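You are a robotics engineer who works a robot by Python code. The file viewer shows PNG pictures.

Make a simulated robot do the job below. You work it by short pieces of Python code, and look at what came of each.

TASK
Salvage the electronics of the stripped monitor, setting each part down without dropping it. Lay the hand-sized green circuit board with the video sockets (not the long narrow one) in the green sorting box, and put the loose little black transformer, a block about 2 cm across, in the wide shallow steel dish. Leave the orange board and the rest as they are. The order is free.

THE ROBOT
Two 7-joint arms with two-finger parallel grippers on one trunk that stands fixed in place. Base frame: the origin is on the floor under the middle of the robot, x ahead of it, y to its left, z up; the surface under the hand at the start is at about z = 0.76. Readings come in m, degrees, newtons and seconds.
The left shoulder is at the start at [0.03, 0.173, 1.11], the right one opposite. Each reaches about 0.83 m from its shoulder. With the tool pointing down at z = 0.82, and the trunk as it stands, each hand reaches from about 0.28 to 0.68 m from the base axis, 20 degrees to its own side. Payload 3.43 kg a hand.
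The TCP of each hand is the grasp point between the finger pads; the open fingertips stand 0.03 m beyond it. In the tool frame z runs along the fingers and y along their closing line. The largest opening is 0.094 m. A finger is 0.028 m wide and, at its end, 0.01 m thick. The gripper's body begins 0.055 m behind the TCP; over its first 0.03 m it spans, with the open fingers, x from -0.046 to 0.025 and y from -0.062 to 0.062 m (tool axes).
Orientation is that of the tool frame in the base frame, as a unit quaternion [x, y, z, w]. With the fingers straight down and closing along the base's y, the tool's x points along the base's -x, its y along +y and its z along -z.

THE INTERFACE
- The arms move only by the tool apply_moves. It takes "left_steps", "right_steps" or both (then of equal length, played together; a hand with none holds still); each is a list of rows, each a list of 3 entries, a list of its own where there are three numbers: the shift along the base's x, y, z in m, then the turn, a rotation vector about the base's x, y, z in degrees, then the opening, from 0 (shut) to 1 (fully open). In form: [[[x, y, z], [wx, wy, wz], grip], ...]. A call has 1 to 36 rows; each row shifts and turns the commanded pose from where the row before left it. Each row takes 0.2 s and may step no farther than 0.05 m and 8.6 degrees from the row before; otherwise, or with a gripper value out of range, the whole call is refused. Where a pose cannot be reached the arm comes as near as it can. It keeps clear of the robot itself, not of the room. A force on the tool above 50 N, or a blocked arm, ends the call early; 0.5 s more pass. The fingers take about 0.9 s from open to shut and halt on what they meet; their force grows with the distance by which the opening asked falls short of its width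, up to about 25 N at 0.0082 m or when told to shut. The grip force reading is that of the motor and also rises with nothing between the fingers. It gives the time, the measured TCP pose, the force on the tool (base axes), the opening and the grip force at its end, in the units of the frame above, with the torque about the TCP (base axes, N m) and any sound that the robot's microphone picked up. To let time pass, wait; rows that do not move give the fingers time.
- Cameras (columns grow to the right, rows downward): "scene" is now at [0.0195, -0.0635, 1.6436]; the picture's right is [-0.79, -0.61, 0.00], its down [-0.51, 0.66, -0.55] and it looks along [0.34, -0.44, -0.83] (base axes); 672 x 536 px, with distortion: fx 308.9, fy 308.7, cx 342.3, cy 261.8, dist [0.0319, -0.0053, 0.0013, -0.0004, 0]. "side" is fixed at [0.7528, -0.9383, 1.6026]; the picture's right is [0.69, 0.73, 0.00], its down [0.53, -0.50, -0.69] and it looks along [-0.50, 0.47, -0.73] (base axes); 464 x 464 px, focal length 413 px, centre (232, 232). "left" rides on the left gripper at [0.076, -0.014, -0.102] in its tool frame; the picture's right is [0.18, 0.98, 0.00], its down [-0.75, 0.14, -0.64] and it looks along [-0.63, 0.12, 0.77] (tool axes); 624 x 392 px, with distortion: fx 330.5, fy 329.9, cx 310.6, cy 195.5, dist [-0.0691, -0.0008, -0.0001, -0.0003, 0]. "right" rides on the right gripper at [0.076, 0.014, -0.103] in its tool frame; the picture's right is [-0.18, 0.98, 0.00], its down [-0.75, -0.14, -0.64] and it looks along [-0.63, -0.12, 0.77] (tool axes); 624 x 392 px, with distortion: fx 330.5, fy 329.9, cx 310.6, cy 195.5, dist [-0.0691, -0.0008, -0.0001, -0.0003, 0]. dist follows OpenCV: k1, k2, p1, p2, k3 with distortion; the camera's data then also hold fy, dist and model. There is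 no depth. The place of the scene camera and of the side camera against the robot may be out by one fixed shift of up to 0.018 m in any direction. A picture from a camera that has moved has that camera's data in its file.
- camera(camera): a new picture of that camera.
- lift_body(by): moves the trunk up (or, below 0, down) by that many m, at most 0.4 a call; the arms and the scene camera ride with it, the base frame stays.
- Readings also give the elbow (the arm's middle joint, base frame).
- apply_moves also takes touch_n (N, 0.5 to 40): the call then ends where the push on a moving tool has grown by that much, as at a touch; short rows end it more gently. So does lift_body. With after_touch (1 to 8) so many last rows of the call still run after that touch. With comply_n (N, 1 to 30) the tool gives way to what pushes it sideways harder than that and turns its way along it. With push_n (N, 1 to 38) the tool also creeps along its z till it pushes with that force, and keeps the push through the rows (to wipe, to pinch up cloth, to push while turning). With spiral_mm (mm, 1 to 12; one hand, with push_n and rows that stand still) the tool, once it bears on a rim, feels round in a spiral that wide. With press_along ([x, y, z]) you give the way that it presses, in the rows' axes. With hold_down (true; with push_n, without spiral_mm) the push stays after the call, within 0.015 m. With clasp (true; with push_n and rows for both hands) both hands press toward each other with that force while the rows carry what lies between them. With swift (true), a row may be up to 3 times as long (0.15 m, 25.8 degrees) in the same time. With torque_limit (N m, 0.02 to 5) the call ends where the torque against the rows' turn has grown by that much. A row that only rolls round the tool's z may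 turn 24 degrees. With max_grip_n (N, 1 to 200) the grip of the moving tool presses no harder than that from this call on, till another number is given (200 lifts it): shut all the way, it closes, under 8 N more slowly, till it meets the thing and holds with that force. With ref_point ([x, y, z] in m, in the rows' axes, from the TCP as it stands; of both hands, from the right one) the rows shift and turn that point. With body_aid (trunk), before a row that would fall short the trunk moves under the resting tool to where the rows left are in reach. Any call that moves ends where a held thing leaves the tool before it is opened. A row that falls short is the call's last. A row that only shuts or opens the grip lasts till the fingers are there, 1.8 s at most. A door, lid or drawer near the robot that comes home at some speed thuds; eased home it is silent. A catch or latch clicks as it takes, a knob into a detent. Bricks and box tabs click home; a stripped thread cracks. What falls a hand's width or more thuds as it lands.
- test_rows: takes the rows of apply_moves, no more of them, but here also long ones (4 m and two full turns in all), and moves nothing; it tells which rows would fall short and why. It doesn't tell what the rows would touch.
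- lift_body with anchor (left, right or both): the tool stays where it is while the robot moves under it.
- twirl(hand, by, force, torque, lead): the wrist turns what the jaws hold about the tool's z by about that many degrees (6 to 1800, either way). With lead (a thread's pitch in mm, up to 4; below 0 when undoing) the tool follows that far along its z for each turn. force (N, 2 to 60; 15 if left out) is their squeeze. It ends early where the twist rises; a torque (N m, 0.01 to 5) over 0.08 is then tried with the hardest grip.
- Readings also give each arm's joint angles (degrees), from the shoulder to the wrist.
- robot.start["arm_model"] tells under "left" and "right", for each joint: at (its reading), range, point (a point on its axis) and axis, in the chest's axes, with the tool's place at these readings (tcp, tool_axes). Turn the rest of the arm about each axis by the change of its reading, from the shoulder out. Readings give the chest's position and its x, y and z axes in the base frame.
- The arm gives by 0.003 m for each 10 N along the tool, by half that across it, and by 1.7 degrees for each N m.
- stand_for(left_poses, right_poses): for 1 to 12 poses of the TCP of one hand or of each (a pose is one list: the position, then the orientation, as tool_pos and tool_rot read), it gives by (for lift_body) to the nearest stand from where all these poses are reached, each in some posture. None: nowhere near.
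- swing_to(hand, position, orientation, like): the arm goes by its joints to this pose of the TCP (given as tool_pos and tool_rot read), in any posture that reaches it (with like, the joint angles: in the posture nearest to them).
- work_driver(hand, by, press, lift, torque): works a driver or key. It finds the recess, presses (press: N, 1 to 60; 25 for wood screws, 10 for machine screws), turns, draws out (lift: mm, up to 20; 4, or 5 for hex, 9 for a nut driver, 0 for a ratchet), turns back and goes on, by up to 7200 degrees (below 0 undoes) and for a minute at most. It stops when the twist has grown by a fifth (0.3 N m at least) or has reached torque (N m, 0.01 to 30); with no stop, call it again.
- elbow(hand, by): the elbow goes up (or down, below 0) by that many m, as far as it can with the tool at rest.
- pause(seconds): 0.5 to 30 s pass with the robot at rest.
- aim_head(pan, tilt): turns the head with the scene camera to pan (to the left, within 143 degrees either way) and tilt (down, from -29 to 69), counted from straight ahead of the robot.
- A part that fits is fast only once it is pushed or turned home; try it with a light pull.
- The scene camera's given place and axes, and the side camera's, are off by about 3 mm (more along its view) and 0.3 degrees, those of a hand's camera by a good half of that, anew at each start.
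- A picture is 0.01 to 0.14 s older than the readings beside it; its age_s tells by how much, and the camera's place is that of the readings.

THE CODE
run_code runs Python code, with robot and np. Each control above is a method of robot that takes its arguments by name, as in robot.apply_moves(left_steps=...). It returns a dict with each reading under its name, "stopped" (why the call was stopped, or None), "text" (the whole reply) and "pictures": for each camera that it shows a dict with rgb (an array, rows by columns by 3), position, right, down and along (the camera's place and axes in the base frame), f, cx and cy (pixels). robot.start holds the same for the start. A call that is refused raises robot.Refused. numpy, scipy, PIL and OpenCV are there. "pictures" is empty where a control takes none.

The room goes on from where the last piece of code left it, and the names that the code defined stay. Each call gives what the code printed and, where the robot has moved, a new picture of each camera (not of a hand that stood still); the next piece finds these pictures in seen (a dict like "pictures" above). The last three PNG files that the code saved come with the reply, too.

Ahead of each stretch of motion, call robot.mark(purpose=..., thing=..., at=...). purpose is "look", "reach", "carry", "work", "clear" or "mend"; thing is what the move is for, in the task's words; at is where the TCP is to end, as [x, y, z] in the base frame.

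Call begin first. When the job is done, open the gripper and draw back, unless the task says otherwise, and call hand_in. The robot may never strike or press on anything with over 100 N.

Request:
begin()

```text
The code runs in /workdir/runs/start0.
clock: 0.0
left_tool_pos: [0.4292, -0.0052, 1.0522]
left_tool_rot: [0.0, 1.0, 0.0, 0.0]
left_ft_force: [0.6, 0.3, 0.5]
left_wrist_torque: [-0.03, 0.03, -0.02]
left_width: 0.094
left_gripper_force: 0.0
left_joint angles: [-33.2, 33.9, -6.1, 97.7, -16.7, 59.2, 37.7]
left_elbow: [0.208, 0.1533, 1.3817]
right_tool_pos: [0.3398, -0.4236, 1.096]
right_tool_rot: [0.0, 1.0, -0.001, 0.001]
right_ft_force: [-0.6, 0.0, 0.0]
right_wrist_torque: [-0.02, 0.02, 0.01]
right_width: 0.0941
right_gripper_force: 0.1
right_joint angles: [30.7, 4.0, 2.0, 103.2, -19.6, 64.2, -21.4]
right_elbow: [0.0805, -0.3087, 1.3982]
trunk travel left (down, up): [-0.227, 0.183]
chest position: [0.0007, -0.0001, 1.1107]
chest axes: [[1.0, -0.0002, 0.0], [0.0002, 1.0, 0.0], [0.0, 0.0, 1.0]]
head pan, tilt: [-52.0, 56.5]
at 0 s; pictures: scene, right, left, side
```

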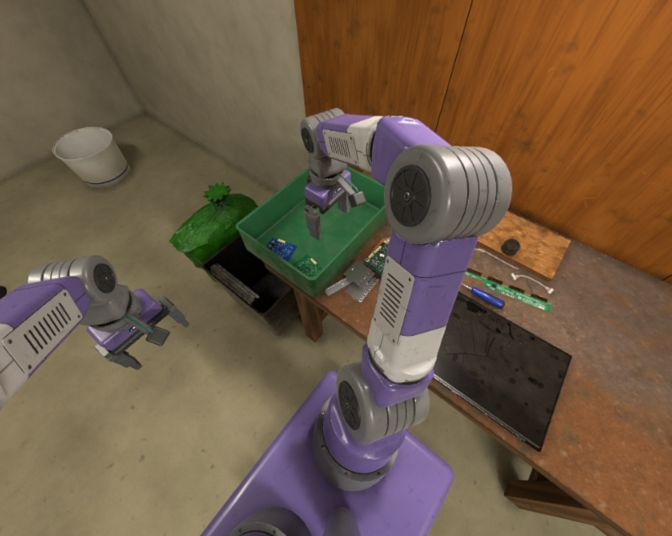

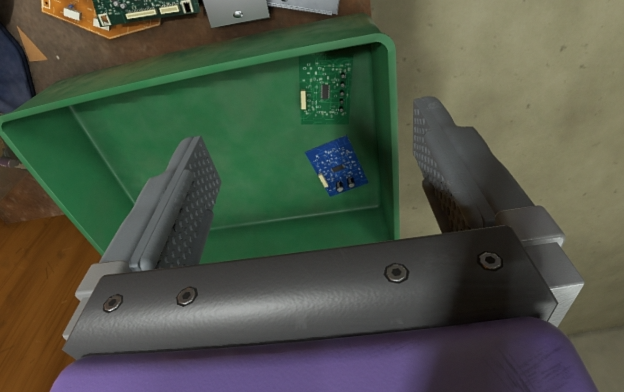

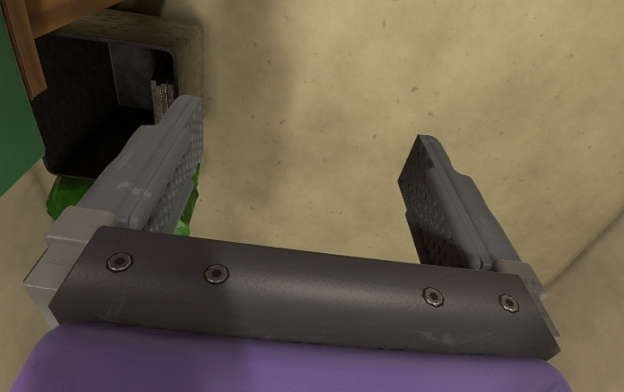

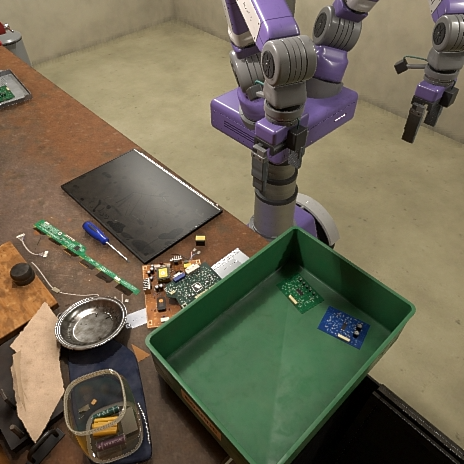

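```python
from PIL import Image
import cv2
print(robot.start.keys())
P=robot.start['pictures']
for k,v in P.items():
    print(k,{a:b for a,b in v.items() if a!='rgb'})
def crop(pic,box,s,name):
    im=Image.fromarray(pic['rgb']).crop(box)
    im=im.resize((im.width*s,im.height*s),Image.BICUBIC); im.save(name)
crop(P['side'],(110,210,270,350),7,'a.png')
crop(P['side'],(0,200,240,464),4,'b.png')
crop(P['scene'],(300,200,460,340),6,'c.png')
print(robot.start['arm_model'])
```

```text
dict_keys(['stopped', 'text', 'clock', 'left_tool_pos', 'left_tool_rot', 'left_ft_force', 'left_wrist_torque', 'left_width', 'left_gripper_force', 'left_joint angles', 'left_elbow', 'right_tool_pos', 'right_tool_rot', 'right_ft_force', 'right_wrist_torque', 'right_width', 'right_gripper_force', 'right_joint angles', 'right_elbow', 'trunk travel left (down, up)', 'chest position', 'chest axes', 'head pan, tilt', 'pictures', 'arm_model'])
scene {'position': array([ 0.0195, -0.0635,  1.6436]), 'right': array([-0.7887, -0.6148,  0.    ]), 'down': array([-0.5125,  0.6574, -0.5525]), 'along': array([ 0.3397, -0.4357, -0.8335]), 'f': 308.9, 'cx': 342.3, 'cy': 261.8, 'fy': 308.7, 'dist': array([ 0.0319, -0.0053,  0.0013, -0.0004,  0.    ]), 'model': 'radial', 'age_s': 0.124}
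right {'position': array([ 0.2634, -0.4092,  1.1986]), 'right': array([ 1.841e-01,  9.829e-01, -1.000e-04]), 'down': array([ 0.753 , -0.141 ,  0.6427]), 'along': array([ 0.6317, -0.1184, -0.7661]), 'f': 330.5, 'cx': 310.6, 'cy': 195.5, 'fy': 329.9, 'dist': array([-0.0691, -0.0008, -0.0001, -0.0003,  0.    ]), 'model': 'radial', 'age_s': 0.118}
left {'position': array([ 0.3538, -0.0198,  1.1541]), 'right': array([-1.846e-01,  9.828e-01, -8.000e-04]), 'down': array([0.7527, 0.1419, 0.6429]), 'along': array([ 0.632 ,  0.1181, -0.7659]), 'f': 330.5, 'cx': 310.6, 'cy': 195.5, 'fy': 329.9, 'dist': array([-0.0691, -0.0008, -0.0001, -0.0003,  0.    ]), 'model': 'radial', 'age_s': 0.115}
side {'position': array([ 0.7528, -0.9383,  1.6026]), 'right': array([0.6854, 0.7282, 0.    ]), 'down': array([ 0.5304, -0.4993, -0.6851]), 'along': array([-0.4989,  0.4696, -0.7284]), 'f': 412.8, 'cx': 232.0, 'cy': 232.0, 'age_s': 0.112}
{'left': {'at': [-33.16, 33.95, -6.12, 97.71, -16.65, 59.16, 37.69], 'range': [[-129.0, 129.0], [-84.0, 118.0], [-147.0, 147.0], [2.0, 147.0], [-164.0, 164.0], [-115.0, 115.0], [-172.0, 172.0]], 'point': [[0.03, 0.1192, -0.1485], [0.03, 0.1734, 0.0], [0.0752, 0.1732, 0.0855], [0.2073, 0.1538, 0.2709], [0.292, 0.1012, 0.2513], [0.4295, -0.0051, 0.1476], [0.4295, -0.0051, 0.0776]], 'axis': [[0.0, 0.3429, 0.9394], [0.5469, 0.7864, -0.2871], [-0.4675, 0.0024, -0.884], [0.4697, 0.8478, -0.2461], [-0.6794, 0.5252, 0.5125], [0.6116, 0.7912, 0.0], [-0.0001, 0.0001, 1.0]], 'slides': [False, False, False, False, False, False, False], 'tcp': [0.4295, -0.0051, -0.0574], 'tool_axes': [[-1.0, 0.0002, -0.0001], [0.0002, 1.0, -0.0001], [0.0001, -0.0001, -1.0]]}, 'right': {'at': [30.66, 3.99, 2.0, 103.18, -19.64, 64.22, -21.43], 'range': [[-129.0, 129.0], [-84.0, 118.0], [-147.0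, 147.0], [2.0, 147.0], [-164.0, 164.0], [-115.0, 115.0], [-172.0, 172.0]], 'point': [[0.03, -0.1192, -0.1485], [0.03, -0.1734, 0.0], [0.0358, -0.2097, 0.0895], [0.0803, -0.3096, 0.2901], [0.1694, -0.3573, 0.2788], [0.3391, -0.4238, 0.191], [0.3392, -0.4238, 0.121]], 'axis': [[0.0, 0.3429, -0.9394], [0.5099, 0.8081, 0.295], [0.0598, -0.3754, 0.925], [0.4797, 0.8234, 0.3032], [0.8387, -0.3288, -0.4341], [0.3651, 0.931, 0.0003], [0.0009, 0.0, -1.0]], 'slides': [False, False, False, False, False, False, False], 'tcp': [0.3393, -0.4238, -0.014], 'tool_axes': [[-1.0, -0.0002, -0.0009], [-0.0002, 1.0, 0.0], [0.0009, 0.0, -1.0]]}}
at 0 s; pictures: a.png, b.png, c.png
```

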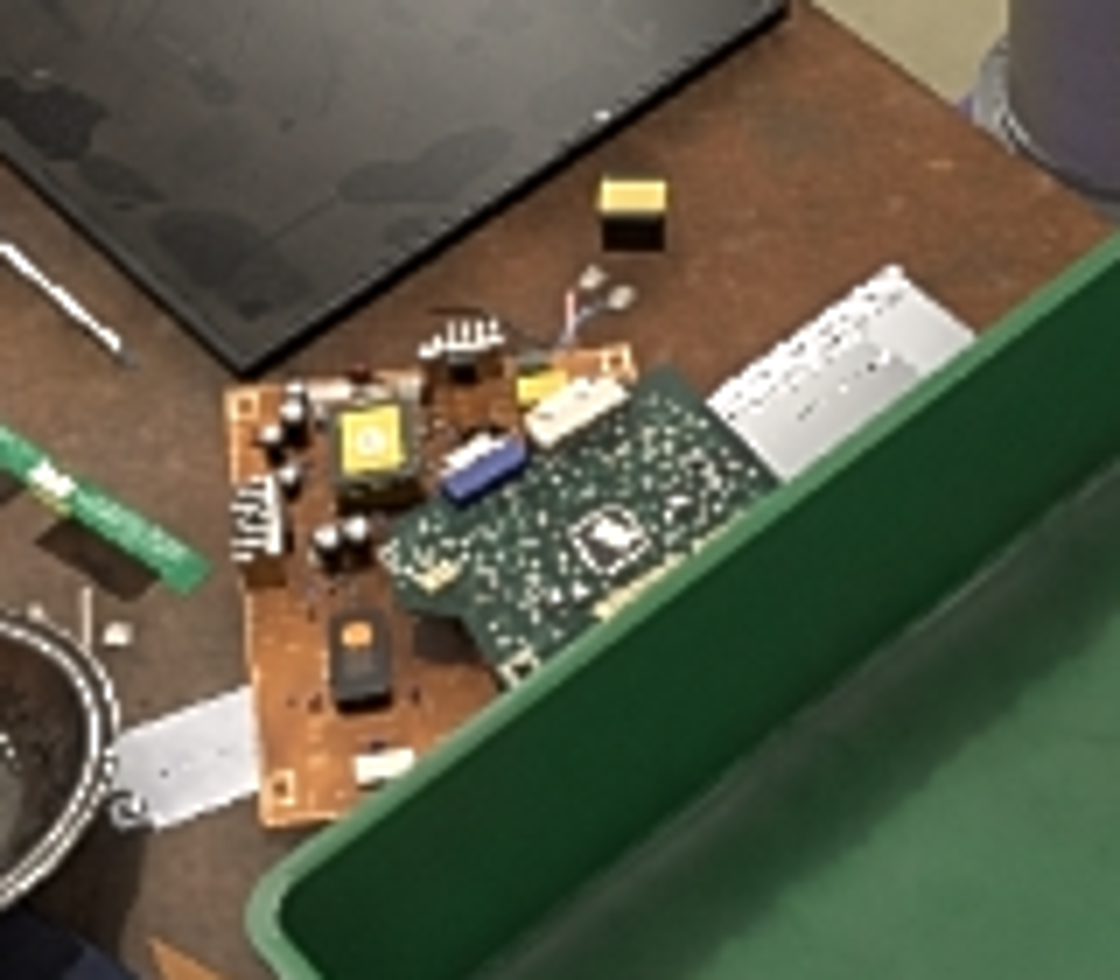

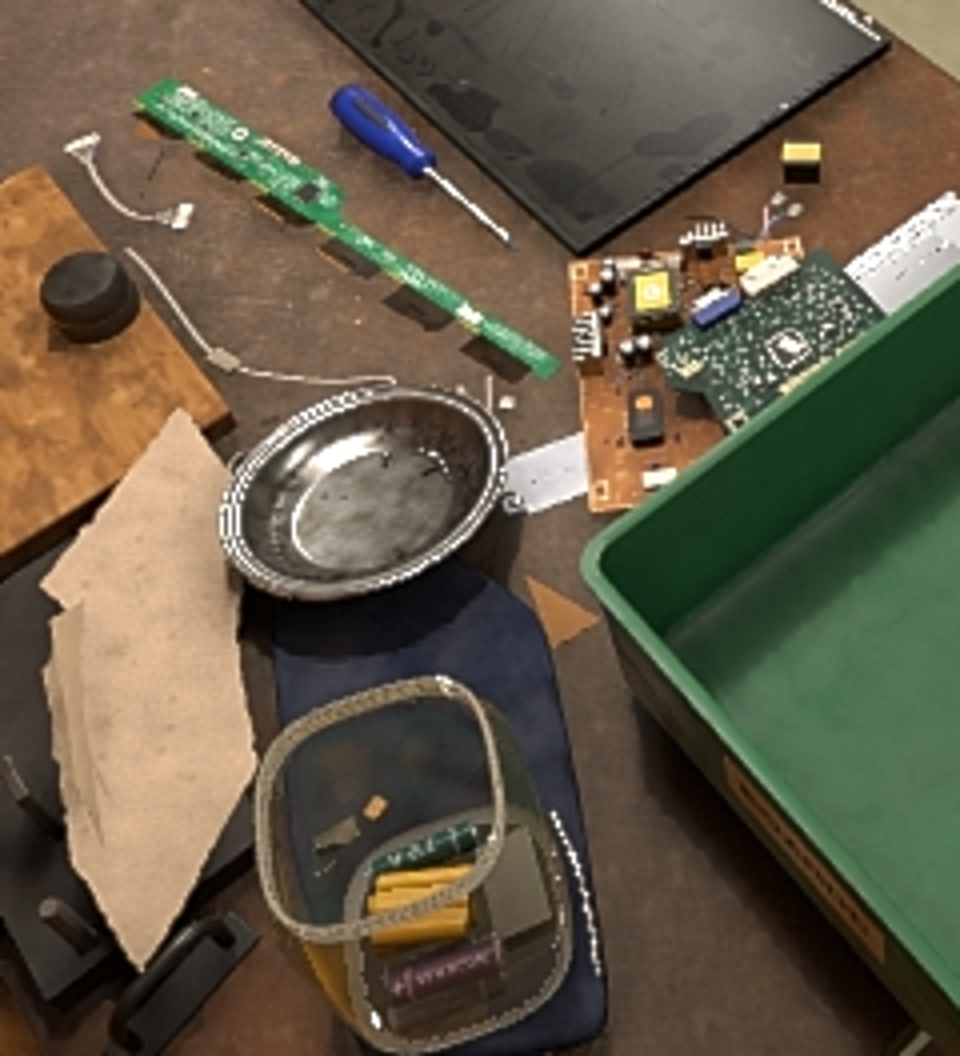

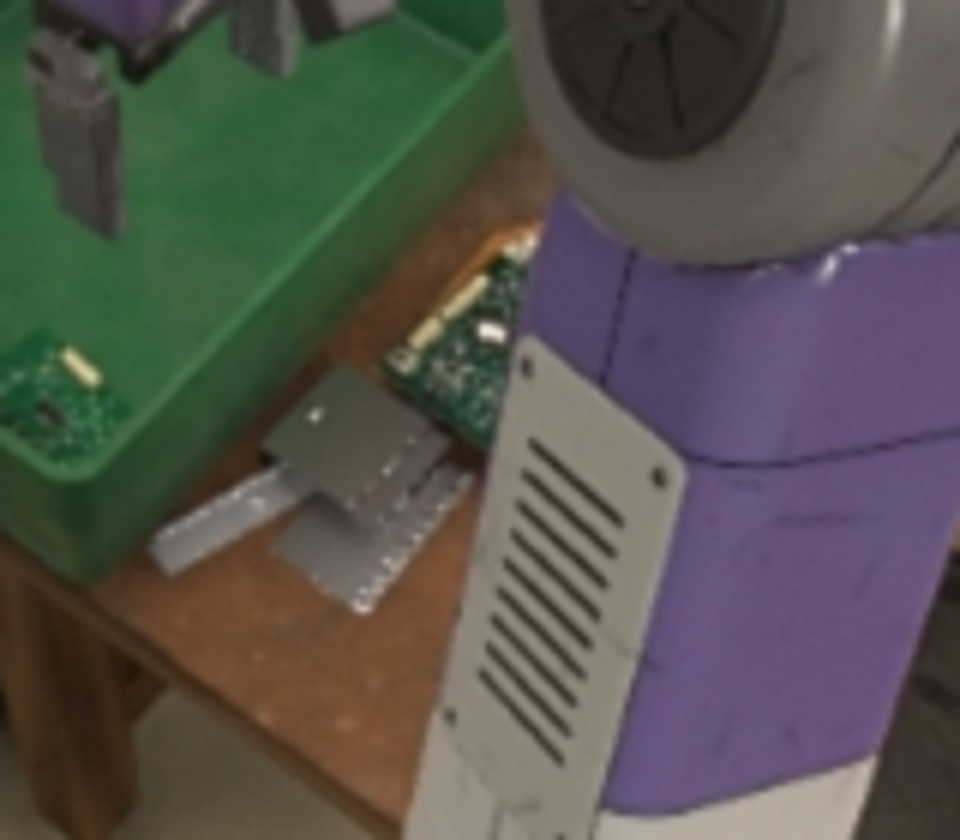

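```python
from scipy.spatial.transform import Rotation as R
def ray(pic,u,v):
    K=np.array([[pic['f'],0,pic['cx']],[0,pic.get('fy',pic['f']),pic['cy']],[0,0,1]])
    d=np.array(pic.get('dist',np.zeros(5)),float)
    x,y=cv2.undistortPointsIter(np.array([[[u,v]]],float),K,d,None,None,(3,50,1e-9))[0,0]
    r=pic['right']*x+pic['down']*y+pic['along']
    return np.array(pic['position']),r/np.linalg.norm(r)
def onz(pic,u,v,z):
    o,r=ray(pic,u,v); return o+r*(z-o[2])/r[2]
def proj(pic,p):
    p=np.atleast_2d(np.array(p,float))-pic['position']
    c=np.stack([p@pic['right'],p@pic['down'],p@pic['along']],1)
    K=np.array([[pic['f'],0,pic['cx']],[0,pic.get('fy',pic['f']),pic['cy']],[0,0,1]])
    d=np.array(pic.get('dist',np.zeros(5)),float)
    return cv2.projectPoints(c,np.zeros(3),np.zeros(3),K,d)[0][:,0]
def tri(obs):
    A=np.zeros((3,3));b=np.zeros(3);L=[]
    for pic,u,v in obs:
        o,r=ray(pic,u,v);M=np.eye(3)-np.outer(r,r);A+=M;b+=M@o;L.append((o,M))
    p=np.linalg.solve(A,b)
    return p,[round(float(np.linalg.norm(M@(p-o))),4) for o,M in L]
np.set_printoptions(precision=4,suppress=True)
S=P['side']
def A(x,y): return (110+(x+.5)/7-.5,210+(y+.5)/7-.5)
def B(x,y): return ((x+.5)/4-.5,200+(y+.5)/4-.5)
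def C(x,y): return (300+(x+.5)/6-.5,200+(y+.5)/6-.5)
print('transf top',onz(S,*A(632,195),0.78),'bottom front',onz(S,*A(634,250),0.76))
for n,p in dict(c1=(665,365),c2=(380,540),c3=(400,605),c4=(510,685),chip=(610,540),vga=(485,470),dvi=(575,410)).items():
    print(n,onz(S,*A(*p),0.785))
print('chip tri',tri([(S,*A(610,540)),(P['scene'],*C(492,330))]))
print('dish',onz(S,*B(365,492),0.80),onz(S,*B(370,515),0.765))
for n,p in dict(a=(297,227),b=(415,307),c=(146,340)).items(): print('box',n,onz(S,*p,0.87))
print(tri([(S,297,228),(P['scene'],*C(65,470)),(P['right'],388,37)]))
print(tri([(S,147,340),(P['right'],0,122)]))
print(tri([(S,415,307),(P['scene'],237,226)]))
print('blue',tri([(S,343,327),(P['scene'],282,248),(P['right'],337,167)]))
crop(P['right'],(0,0,360,130),3,'a.png')
```

```text
transf top [ 0.1445 -0.485   0.78  ] bottom front [ 0.1524 -0.4922  0.76  ]
c1 [ 0.2206 -0.5333  0.785 ]
c2 [ 0.2121 -0.6556  0.785 ]
c3 [ 0.2384 -0.6669  0.785 ]
c4 [ 0.2889 -0.6596  0.785 ]
chip [ 0.2666 -0.5978  0.785 ]
vga [ 0.2132 -0.6105  0.785 ]
dvi [ 0.2142 -0.5703  0.785 ]
chip tri (array([ 0.2772, -0.6054,  0.8031]), [0.0002, 0.0002])
dish [ 0.1895 -0.8369  0.8   ] [ 0.1802 -0.8381  0.765 ]
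box a [ 0.3485 -0.3377  0.87  ]
box b [ 0.668  -0.3355  0.87  ]
box c [ 0.3469 -0.7872  0.87  ]
(array([ 0.3585, -0.3565,  0.8896]), [0.0028, 0.0055, 0.0074])
(array([ 0.3541, -0.787 ,  0.8784]), [0.0012, 0.0012])
(array([ 0.6698, -0.3576,  0.895 ]), [0.0016, 0.0016])
blue (array([ 0.5698, -0.427 ,  0.7762]), [0.004, 0.0064, 0.0071])
at 0 s; pictures: a.png
```

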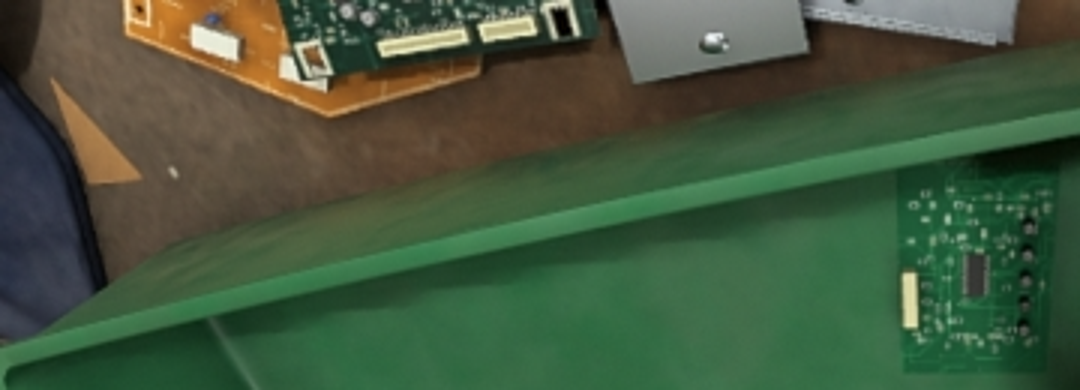

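```python
from PIL import ImageDraw
def view(pic,box,s,name,pts=None,lines=None):
    im=Image.fromarray(pic['rgb']).crop(box)
    im=im.resize((im.width*s,im.height*s),Image.BICUBIC); d=ImageDraw.Draw(im)
    f=lambda q:((q[0]-box[0]+.5)*s-.5,(q[1]-box[1]+.5)*s-.5)
    if pts is not None:
        for q in proj(pic,pts):
            x,y=f(q); d.ellipse([x-3,y-3,x+3,y+3],outline=(255,0,0),width=2)
    for L in lines or []:
        d.line([f(q) for q in proj(pic,L)],fill=(255,0,255),width=1)
    im.save(name)
    return lambda x,y:(pic,box[0]+(x+.5)/s-.5,box[1]+(y+.5)/s-.5)
def tips(pos,rot,w):
    M=R.from_quat(rot).as_matrix();out=[]
    for s in(1,-1):
        out.append([np.array(pos)+M@np.array([a,s*(w/2+b),0.03]) for a,b in[(-.014,0),(.014,0),(.014,.01),(-.014,.01),(-.014,0)]])
    return out
st=robot.start
L=tips(st['left_tool_pos'],st['left_tool_rot'],.094)+tips(st['right_tool_pos'],st['right_tool_rot'],.094)
view(S,(230,60,464,220),5,'a.png',lines=L)
view(P['scene'],(80,160,380,390),4,'b.png',lines=L)
view(P['right'],(0,0,624,392),2,'c.png',lines=L[2:])
rim=[(222,520),(240,465),(300,412),(410,388),(480,412),(507,470),(490,520),(430,570),(330,598),(260,585)]
for z in(.79,.8,.81):
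    Q=np.array([onz(S,*B(*p),z) for p in rim]);print(z,cv2.fitEllipse((Q[:,:2]*1000).astype(np.float32)))
fl=[(292,520),(320,475),(390,452),(440,470),(450,505),(410,552),(345,568),(305,552)]
Q=np.array([onz(S,*B(*p),.765) for p in fl]);print(cv2.fitEllipse((Q[:,:2]*1000).astype(np.float32)))
R0=R.from_quat([0,1,0,0])
def ori(yaw,tilt=0,roll=0):
    # yaw: direction the camera looks (tool -x); tilt: fingers lean that way
    return R.from_euler('z',yaw,degrees=True)*R.from_euler('y',-tilt,degrees=True)*R.from_euler('x',roll,degrees=True)*R0
for y in(-.80,-.82,-.84):
  for t in(0,10,15,20,25,30):
    r=robot.stand_for(right_poses=[[0.185,y,0.795]+list(ori(-70,t).as_quat())])
    print(y,t,r['text'][:150])
```

```text
0.79 ((180.2117919921875, -833.9738159179688), (134.08607482910156, 156.39686584472656), 147.33653259277344)
0.8 ((187.25816345214844, -835.2576904296875), (132.4359588623047, 154.4722442626953), 147.3365478515625)
0.81 ((194.30455017089844, -836.5415649414062), (130.78590393066406, 152.54759216308594), 147.33651733398438)
((176.96060180664062, -835.1619873046875), (74.75432586669922, 88.80846405029297), 143.8810577392578)
-0.8 0 by: None
-0.8 10 by: None
-0.8 15 by: None
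-0.8 20 by: -0.1
-0.8 25 by: -0.1
-0.8 30 by: -0.1
-0.82 0 by: None
-0.82 10 by: None
-0.82 15 by: None
-0.82 20 by: None
-0.82 25 by: -0.1
-0.82 30 by: -0.1
-0.84 0 by: None
-0.84 10 by: None
-0.84 15 by: None
-0.84 20 by: None
-0.84 25 by: None
-0.84 30 by: -0.1
at 0 s; pictures: scene, side, a.png, b.png, c.png
```

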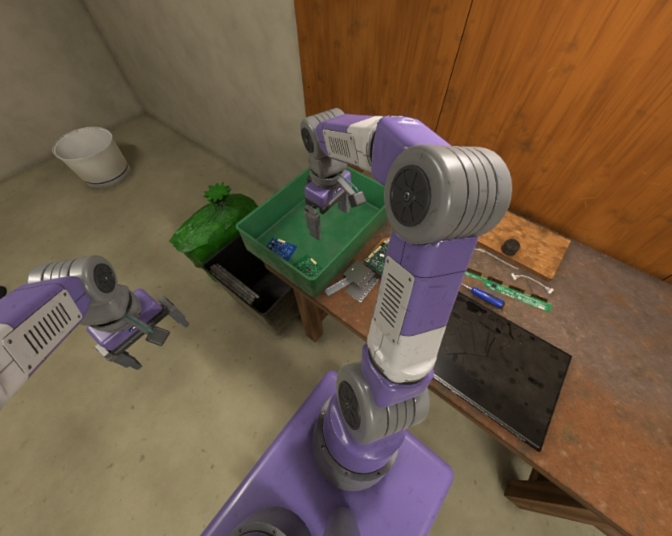

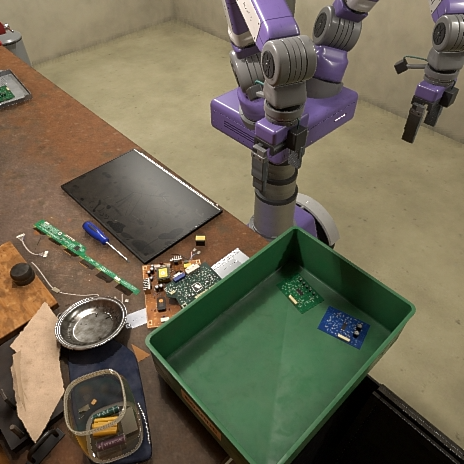

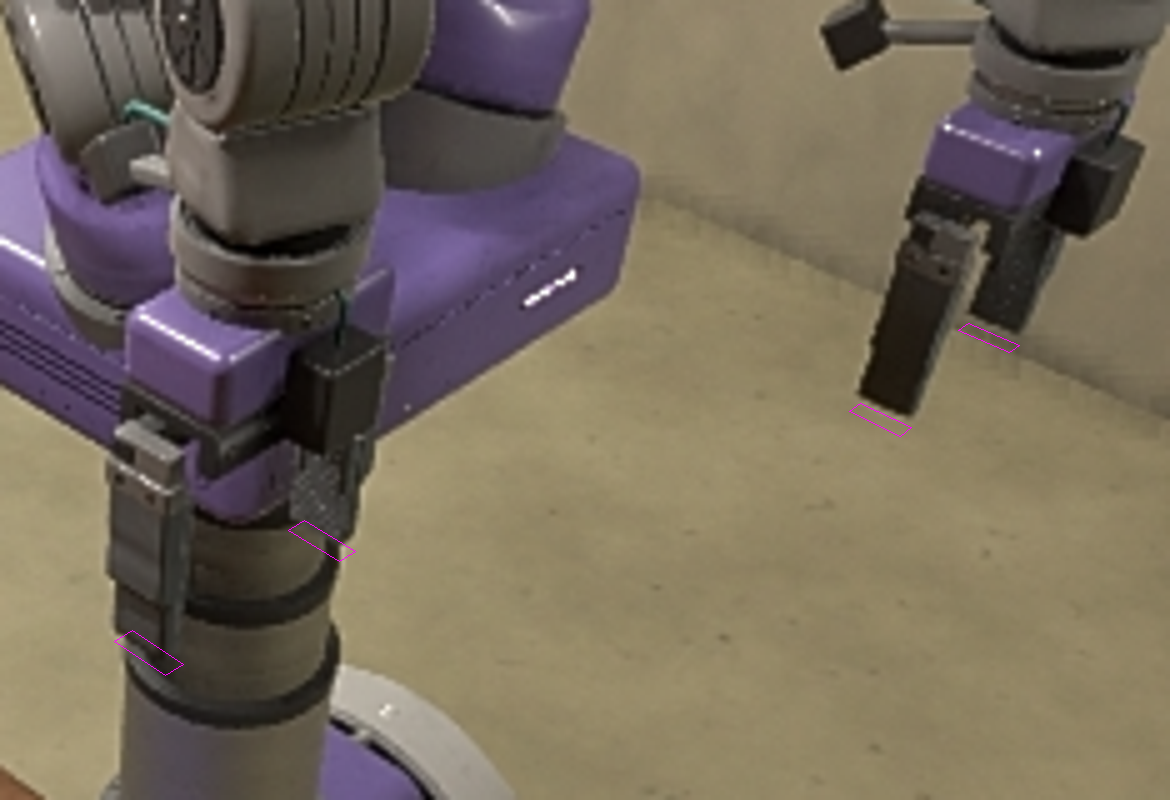

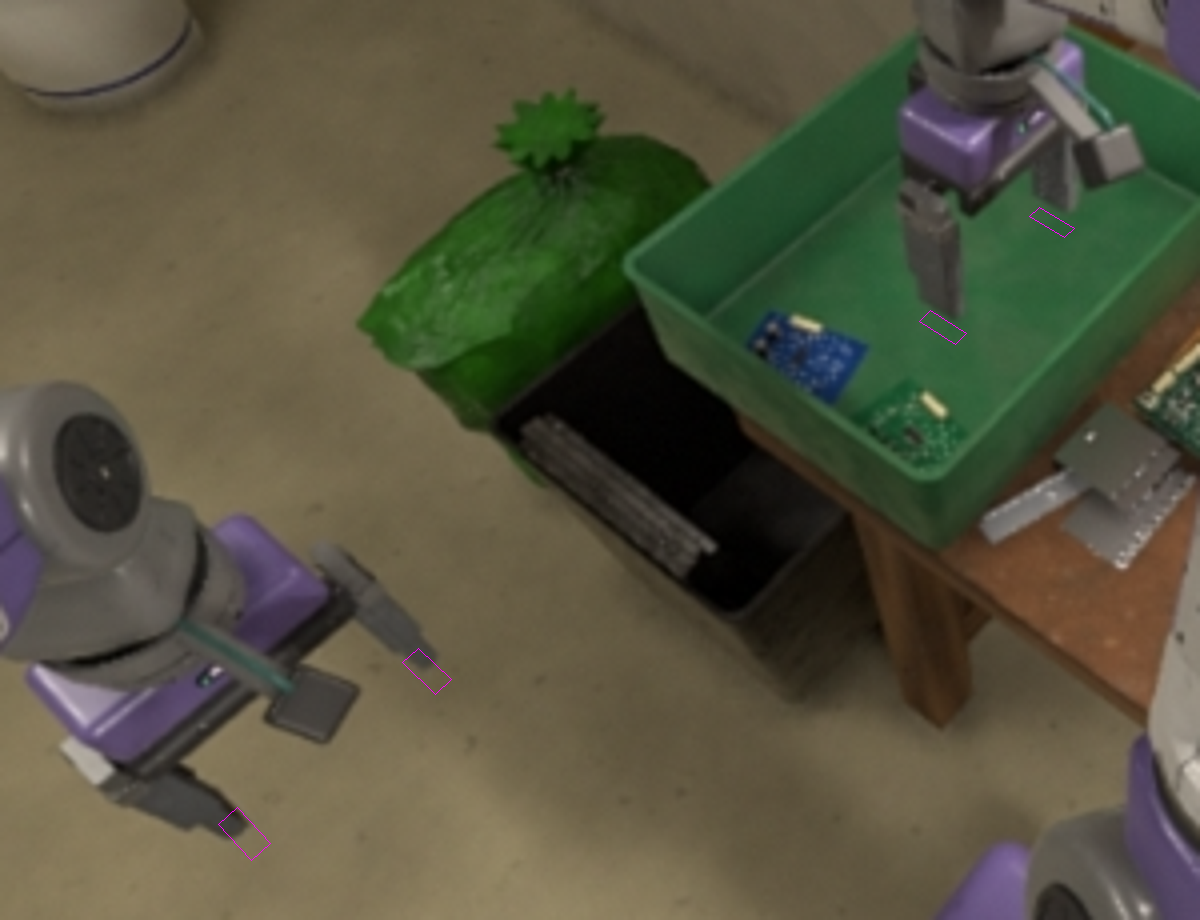

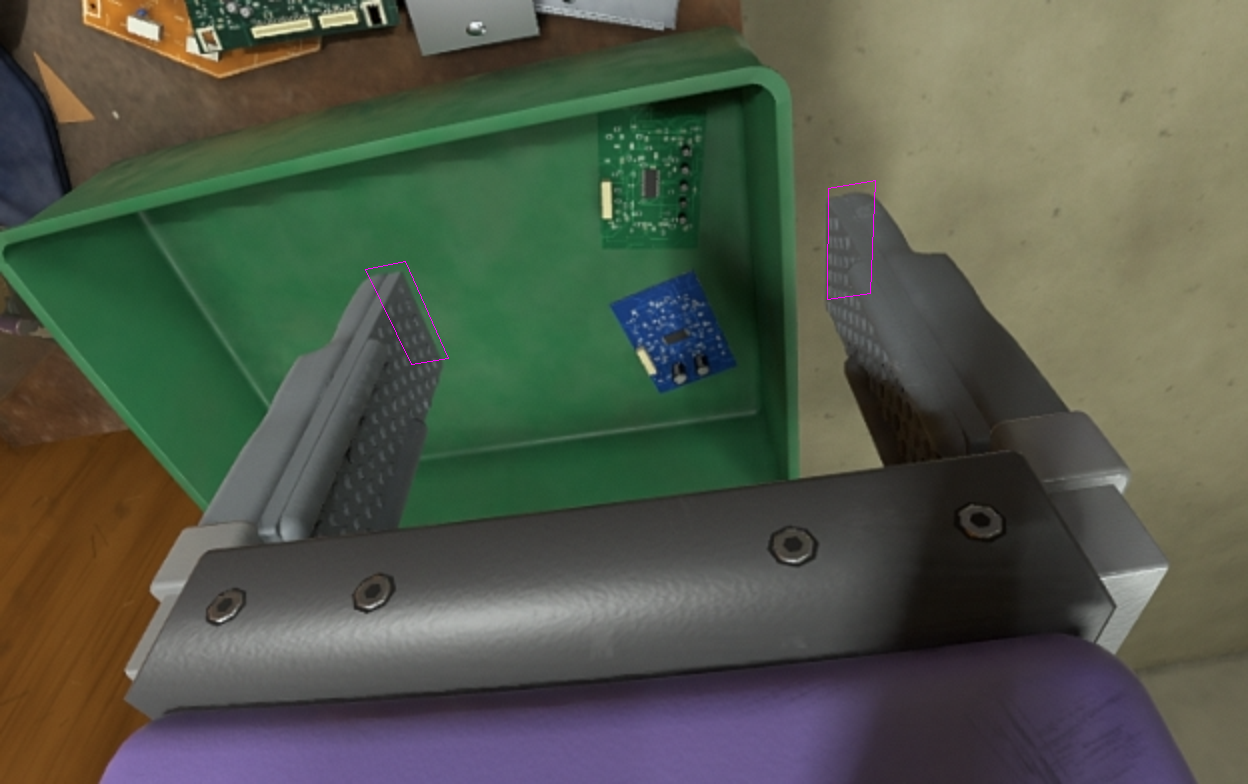

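```python
from scipy.optimize import least_squares
cen=[np.mean(l[:4],0) for l in L]
obs=[(S,cen[0],(1.2,-3.4)),(S,cen[1],(1.3,-3.4)),(S,cen[2],(0.6,-3)),(S,cen[3],(0,-2.6)),
     (P['scene'],cen[0],(-3,-3.2)),(P['scene'],cen[1],(-2.5,-4)),(P['scene'],cen[2],(0,-5.3)),(P['scene'],cen[3],(1,-5.5))]
def res(d):
    return np.concatenate([proj(p,c+d)[0]-proj(p,c)[0]-np.array(o) for p,c,o in obs])
s=least_squares(res,np.zeros(3));print(s.x,s.fun)
SH=-s.x
def fix(p):
    q=dict(p);q['position']=np.array(p['position'])+SH;return q
S2=fix(S);SC=fix(P['scene'])
print(tri([(S2,297,228),(SC,*C(65,470)),(P['right'],388,37)]))
print('blue',tri([(S2,343,327),(SC,282,248),(P['right'],337,167)]))
print('paper',tri([(S2,*B(527,577)),(P['right'],17,25.5)]),tri([(S2,*B(600,621)),(P['right'],47,59.5)]))
print('transf top',onz(S2,*A(632,195),0.78),'bottom front',onz(S2,*A(634,250),0.76))
for z in(.79,.8):
    Q=np.array([onz(S2,*B(*p),z) for p in rim]);print(z,cv2.fitEllipse((Q[:,:2]*1000).astype(np.float32)))
for p in[(600,180),(666,181),(666,211),(600,211)]:print(onz(S2,*A(*p),.78))
cur=dict(p=np.array(st['right_tool_pos']),R=R.from_quat(st['right_tool_rot']),g=1.0)
def longrows(ws):
    p,Rc=cur['p'],cur['R'];rows=[]
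    for q,Rq in ws:
        rows.append([list(map(float,np.array(q)-p)),list(map(float,(Rq*Rc.inv()).as_rotvec(degrees=True))),1.0]);p,Rc=np.array(q),Rq
    return rows
for y in(-.81,-.83):
  for t in(25,30,35,40):
    r=robot.test_rows(right_steps=longrows([([.12,-.46,.92],ori(-44,15)),([.135,-.47,.795],ori(-44,t)),([.135,-.5,.89],ori(-44,t)),([.175,y+.03,.87],ori(-77,t)),([.175,y+.015,.797],ori(-77,t))]))
    print(y,t,r['text'][:500])
```

```text
[ 0.0024 -0.0036  0.0122] [ 0.647   0.0779  0.3781  0.1089 -0.2035 -0.4762 -0.0891 -0.7592  0.5259
 -0.816   0.7597 -0.1963 -0.1663  0.6212 -0.8756  0.824 ]
(array([ 0.3582, -0.354 ,  0.8784]), [0.0014, 0.0029, 0.004])
blue (array([ 0.5695, -0.4253,  0.768 ]), [0.0027, 0.0033, 0.002])
paper (array([ 0.2752, -0.7933,  0.7616]), [0.0017, 0.0017]) (array([ 0.3244, -0.7795,  0.7623]), [0.0017, 0.0017])
transf top [ 0.1512 -0.4882  0.78  ] bottom front [ 0.1587 -0.4951  0.76  ]
0.79 ((186.43931579589844, -831.9749145507812), (132.06504821777344, 154.0396270751953), 147.33656311035156)
0.8 ((193.48568725585938, -833.2587890625), (130.4149932861328, 152.11495971679688), 147.33648681640625)
[ 0.1368 -0.4921  0.78  ]
[ 0.1545 -0.4741  0.78  ]
[ 0.1663 -0.4841  0.78  ]
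[ 0.1491 -0.5023  0.78  ]
-0.81 25 every row is in reach
-0.81 30 every row is in reach
-0.81 35 every row is in reach
-0.81 40 right hand would fall short: row 2, 3 (row 2: joint 4 at its end (1 is at the shoulder); short by 0.102 m and 21.0 degrees; another posture of the arm reaches the last pose; with body_aid the robot looks for a place from which the rows are in reach)
-0.83 25 every row is in reach
-0.83 30 every row is in reach
-0.83 35 every row is in reach
-0.83 40 right hand would fall short: row 2, 3 (row 2: joint 4 at its end (1 is at the shoulder); short by 0.102 m and 21.0 degrees; another posture of the arm reaches the last pose; with body_aid the robot looks for a place from which the rows are in reach)
at 0 s; pictures: scene, side
```

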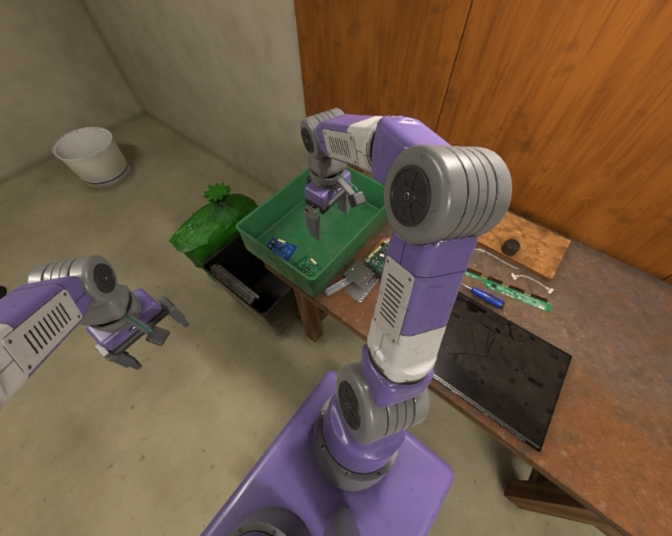

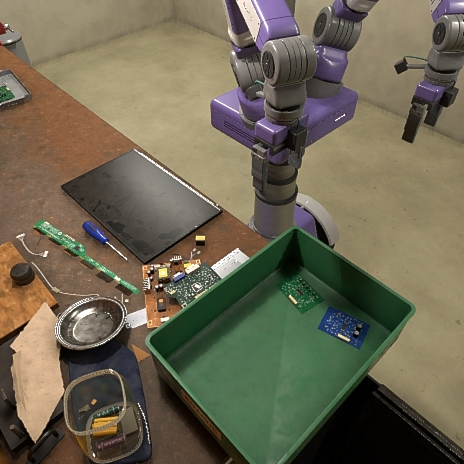

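```python
from scipy.spatial.transform import Slerp
from scipy.interpolate import PchipInterpolator
def plan(ws,step=0.04,ang=7.0,nmin=2,ease=True):
    # ws: list of (pos,R,grip); one flowing path through them
    ps=[cur['p']]+[np.array(w[0],float) for w in ws];Rs=[cur['R']]+[w[1] for w in ws];gs=[cur['g']]+[w[2] for w in ws]
    c=[max(np.linalg.norm(ps[i+1]-ps[i])/step,np.degrees((Rs[i+1]*Rs[i].inv()).magnitude())/ang,1e-3) for i in range(len(ws))]
    T=np.concatenate([[0],np.cumsum(c)])
    fp=PchipInterpolator(T,np.array(ps));fr=Slerp(T,R.concatenate(Rs))
    n=max(nmin,int(np.ceil(T[-1]))+(2 if ease else 0))
    while True:
        w=np.array([min(1,(i+1)/3,(n-i)/3) if ease else 1 for i in range(n)]);t=np.clip(np.concatenate([[0],np.cumsum(w)])/w.sum()*T[-1],0,T[-1])
        Q=fp(t);RR=fr(t);G=np.interp(t,T,gs)
        rows=[[list(map(float,Q[i+1]-Q[i])),list(map(float,(RR[i+1]*RR[i].inv()).as_rotvec(degrees=True))),float(G[i+1])] for i in range(n)]
        if max(np.linalg.norm(r[0]) for r in rows)<0.049 and max(np.linalg.norm(r[1]) for r in rows)<8.4: return rows
        n+=1
def show(r):
    print('stopped',r['stopped'])
    for l in r['text'].split('\n'):
        if not l.startswith(('left_','chest axes','head')):print(l)
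def go(ws,step=0.04,ang=7.0,nmin=2,ease=True,hold=0,**kw):
    rows=plan(ws,step,ang,nmin,ease)
    rows+= [[[0,0,0],[0,0,0],ws[-1][2]]]*hold
    r=robot.apply_moves(right_steps=rows,**kw)
    if r['stopped']:
        cur.update(p=np.array(r['right_tool_pos']),R=R.from_quat(r['right_tool_rot']),g=ws[-1][2])
    else: cur.update(p=np.array(ws[-1][0],float),R=ws[-1][1],g=ws[-1][2])
    print(len(rows),'rows');show(r);return r
p1=[.135,-.472,.925]
robot.mark(purpose='reach',thing='loose little black transformer',at=p1)
r=go([(p1,ori(-44,10),1.0)])
```

```text
9 rows
stopped None
clock: 2.3
right_tool_pos: [0.1336, -0.4734, 0.9249]
right_tool_rot: [0.373, 0.924, -0.032, 0.081]
right_ft_force: [-0.3, 0.0, 0.2]
right_wrist_torque: [0.0, 0.01, 0.02]
right_width: 0.0941
right_gripper_force: 0.1
right_joint angles: [53.1, 2.9, -20.1, 138.7, 1.5, 10.6, -31.7]
right_elbow: [0.0514, -0.3259, 1.392]
right joints allow a turn about the tool's z of: [270.0, -150.0]
trunk travel left (down, up): [-0.227, 0.183]
chest position: [0.0007, -0.0, 1.1107]
at 2 s; pictures: scene, right, side
```

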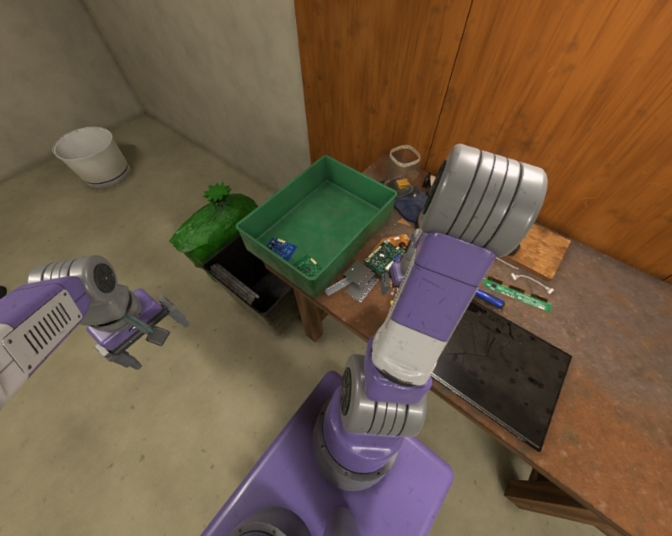

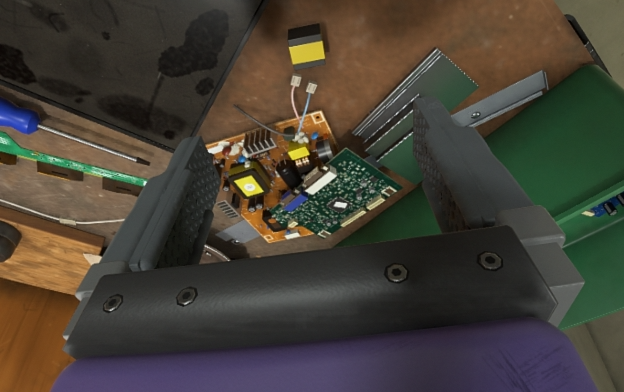

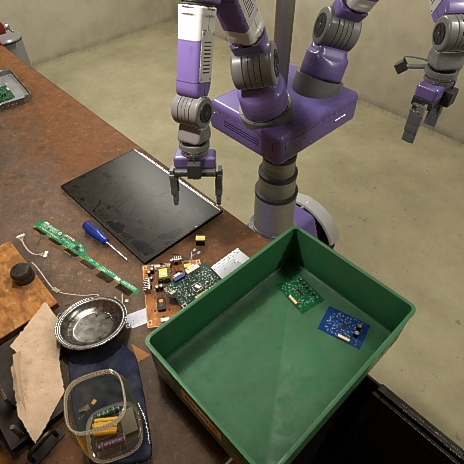

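```python
def avg(cam,n=6):
    ps=[]
    for i in range(n):
        r=robot.camera(camera=cam);ps.append(r['pictures'][cam])
    q=dict(ps[-1]);q['rgb']=np.mean([p['rgb'].astype(float) for p in ps],0).round().astype(np.uint8);return q
H1=avg('right');SC1=fix(avg('scene'));S1=fix(avg('side'))
print({a:b for a,b in H1.items() if a!='rgb'})
va=view(H1,(260,10,360,110),9,'a.png')
vb=view(H1,(200,100,420,255),6,'b.png')
vc=view(SC1,(340,220,430,310),10,'c.png')
```

```text
{'position': array([ 0.0772, -0.3968,  1.0127]), 'right': array([0.8119, 0.583 , 0.0311]), 'down': array([ 0.3569, -0.5379,  0.7638]), 'along': array([ 0.462 , -0.609 , -0.6447]), 'f': 330.5, 'cx': 310.6, 'cy': 195.5, 'fy': 329.9, 'dist': array([-0.0691, -0.0008, -0.0001, -0.0003,  0.    ]), 'model': 'radial', 'age_s': 0.126}
at 2 s; pictures: a.png, b.png, c.png
```

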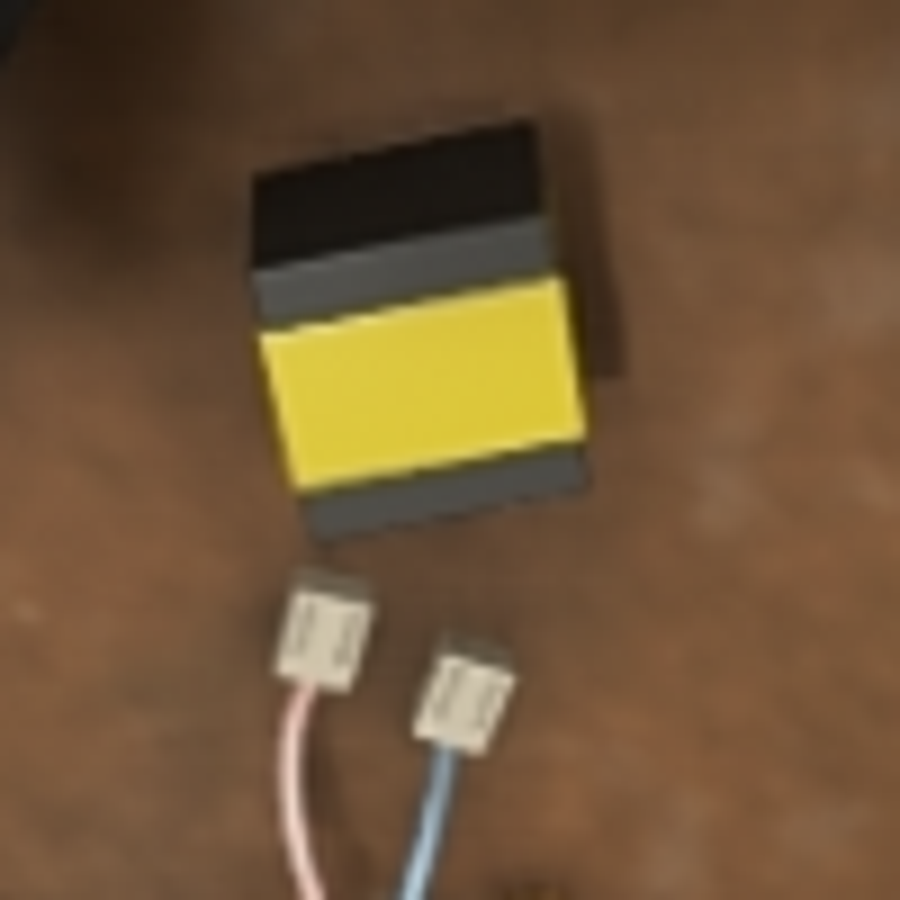

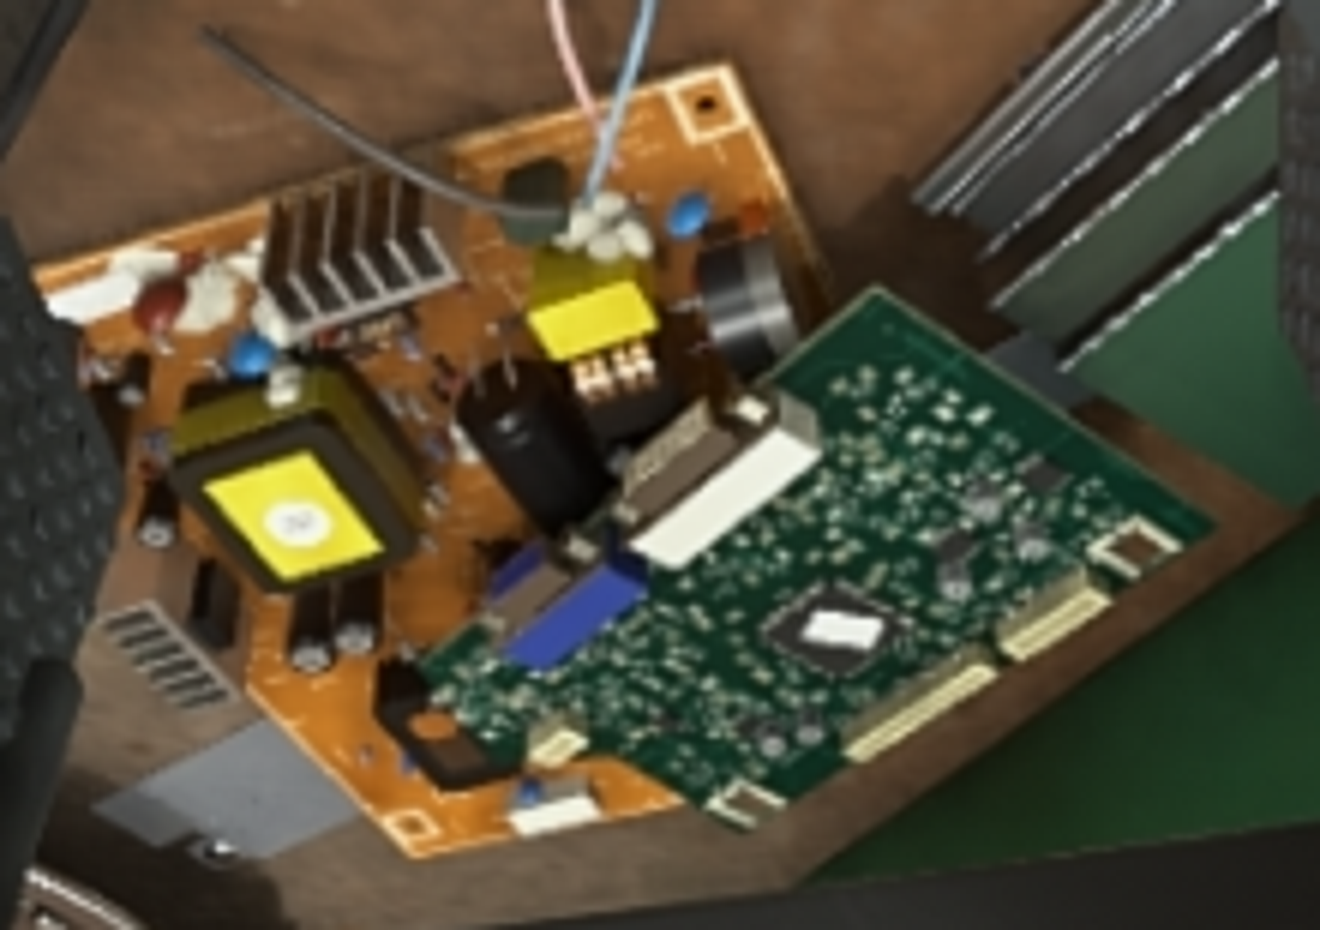

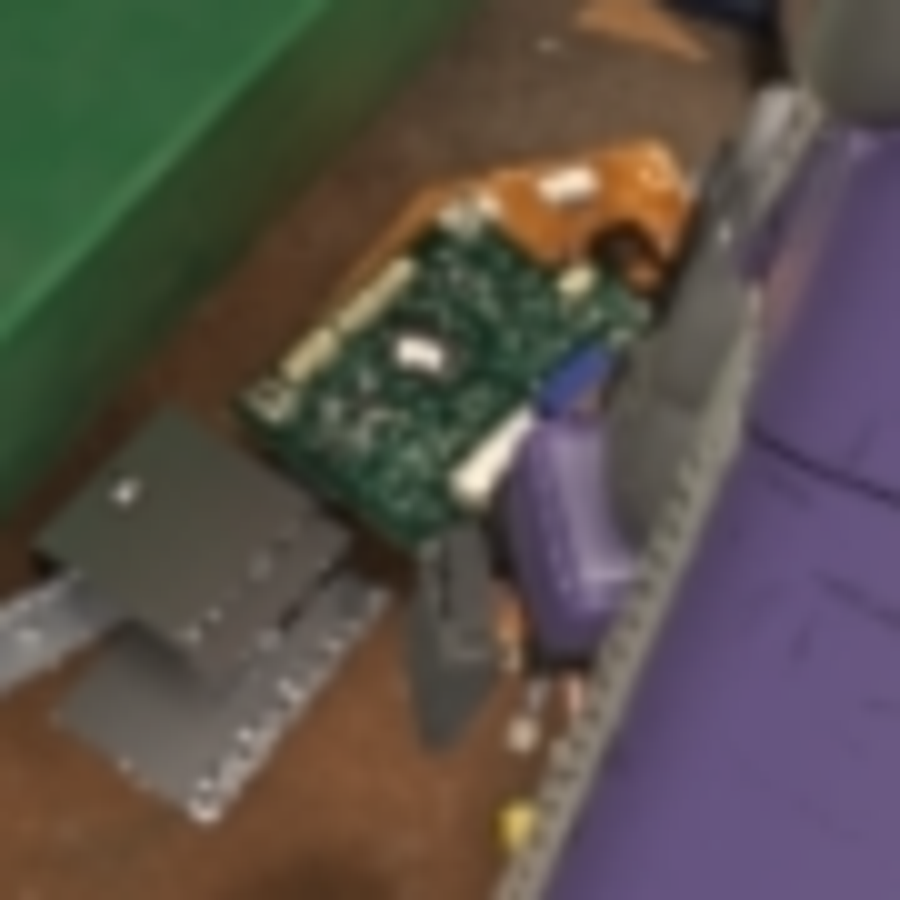

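```python
H0=P['right']
def D(x,y): return (H0,(x+.5)/3-.5,(y+.5)/3-.5)
sa=lambda x,y:(S1,*A(x,y))
for h,s_ in[((260,335),(600,180)),((560,277),(666,181)),((586,437),(666,211)),((297,492),(600,211))]:
    print('yellow',tri([va(*h),sa(*s_)]))
for p in[(254,175),(535,118)]:print('bot',onz(*va(*p),.76))
for z in(.776,.778,.78):
    T=np.array([onz(*va(*p),z) for p in[(251,272),(547,213),(591,487),(310,543)]]);print(z,T,T.mean(0),np.linalg.norm(T-np.roll(T,1,0),axis=1),np.degrees(np.arctan2(*(T[1]-T[0]+T[2]-T[3])[1::-1])))
print('c near',tri([vb(876,286),sa(665,365)]))
print('c +x+y',tri([vb(1218,525),D(597,38)]),tri([vb(1218,525),D(597,38),vc(232,400)]))
print('c +x-y',tri([vb(745,833),D(300,83)]))
print('hole1',tri([vb(1135,548),D(560,20),vc(272,402)]))
print('hole2',tri([vb(746,805),D(312,59),sa(518,668)]))
print('chip',tri([vb(842,630),sa(610,540),vc(420,353)]))
print('dvi',tri([vb(722,498),sa(580,412),vc(495,455)]))
print('vga',tri([vb(572,618),sa(487,468),vc(572,380)]))
print('small conn',tri([vb(558,748),sa(437,574),vc(575,280)]))
print('orange corner',tri([vb(707,103),sa(615,360)]),tri([vb(410,826),sa(281,788),D(138,10)]))
print('heat',tri([vb(165,665),sa(255,515)]))
```

```text
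yellow (array([ 0.1349, -0.4913,  0.7779]), [0.0005, 0.0005])
yellow (array([ 0.1522, -0.4734,  0.7777]), [0.0009, 0.0009])
yellow (array([ 0.1628, -0.4831,  0.7765]), [0.0013, 0.0013])
yellow (array([ 0.1457, -0.5011,  0.7765]), [0.0011, 0.0011])
bot [ 0.131  -0.4876  0.76  ]
bot [ 0.1474 -0.4704  0.76  ]
0.776 [[ 0.1316 -0.4885  0.776 ]
 [ 0.1482 -0.4711  0.776 ]
 [ 0.1652 -0.4877  0.776 ]
 [ 0.1486 -0.5055  0.776 ]] [ 0.1484 -0.4882  0.776 ] [0.024  0.024  0.0237 0.0244] 46.60960371301094
0.778 [[ 0.1312 -0.4877  0.778 ]
 [ 0.1476 -0.4705  0.778 ]
 [ 0.1645 -0.4869  0.778 ]
 [ 0.148  -0.5046  0.778 ]] [ 0.1478 -0.4874  0.778 ] [0.0238 0.0238 0.0235 0.0242] 46.60960371301102
0.78 [[ 0.1307 -0.4869  0.78  ]
 [ 0.147  -0.4699  0.78  ]
 [ 0.1638 -0.4861  0.78  ]
 [ 0.1474 -0.5036  0.78  ]] [ 0.1472 -0.4866  0.78  ] [0.0236 0.0236 0.0233 0.024 ] 46.60960371301098
c near (array([ 0.2266, -0.5369,  0.7864]), [0.0007, 0.0007])
c +x+y (array([ 0.3131, -0.5474,  0.7852]), [0.0007, 0.0007]) (array([ 0.3132, -0.548 ,  0.7862]), [0.0016, 0.0004, 0.0019])
c +x-y (array([ 0.3019, -0.6697,  0.7867]), [0.0003, 0.0003])
hole1 (array([ 0.3037, -0.5584,  0.7863]), [0.0004, 0.0007, 0.0009])
hole2 (array([ 0.2935, -0.6571,  0.7906]), [0.0012, 0.0013, 0.0008])
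chip (array([ 0.2739, -0.6019,  0.7895]), [0.0013, 0.0007, 0.0007])
dvi (array([ 0.2295, -0.5783,  0.7976]), [0.0022, 0.0011, 0.0013])
vga (array([ 0.2261, -0.6172,  0.798 ]), [0.002, 0.0016, 0.0009])
small conn (array([ 0.2478, -0.655 ,  0.7946]), [0.0018, 0.001, 0.0011])
orange corner (array([ 0.1966, -0.5374,  0.7629]), [0.001, 0.001]) (array([ 0.2602, -0.7342,  0.7652]), [0.0025, 0.0026, 0.0017])
heat (array([ 0.1784, -0.6822,  0.7855]), [0.0019, 0.0019])
at 2 s; pictures: none, as the robot has not moved
```

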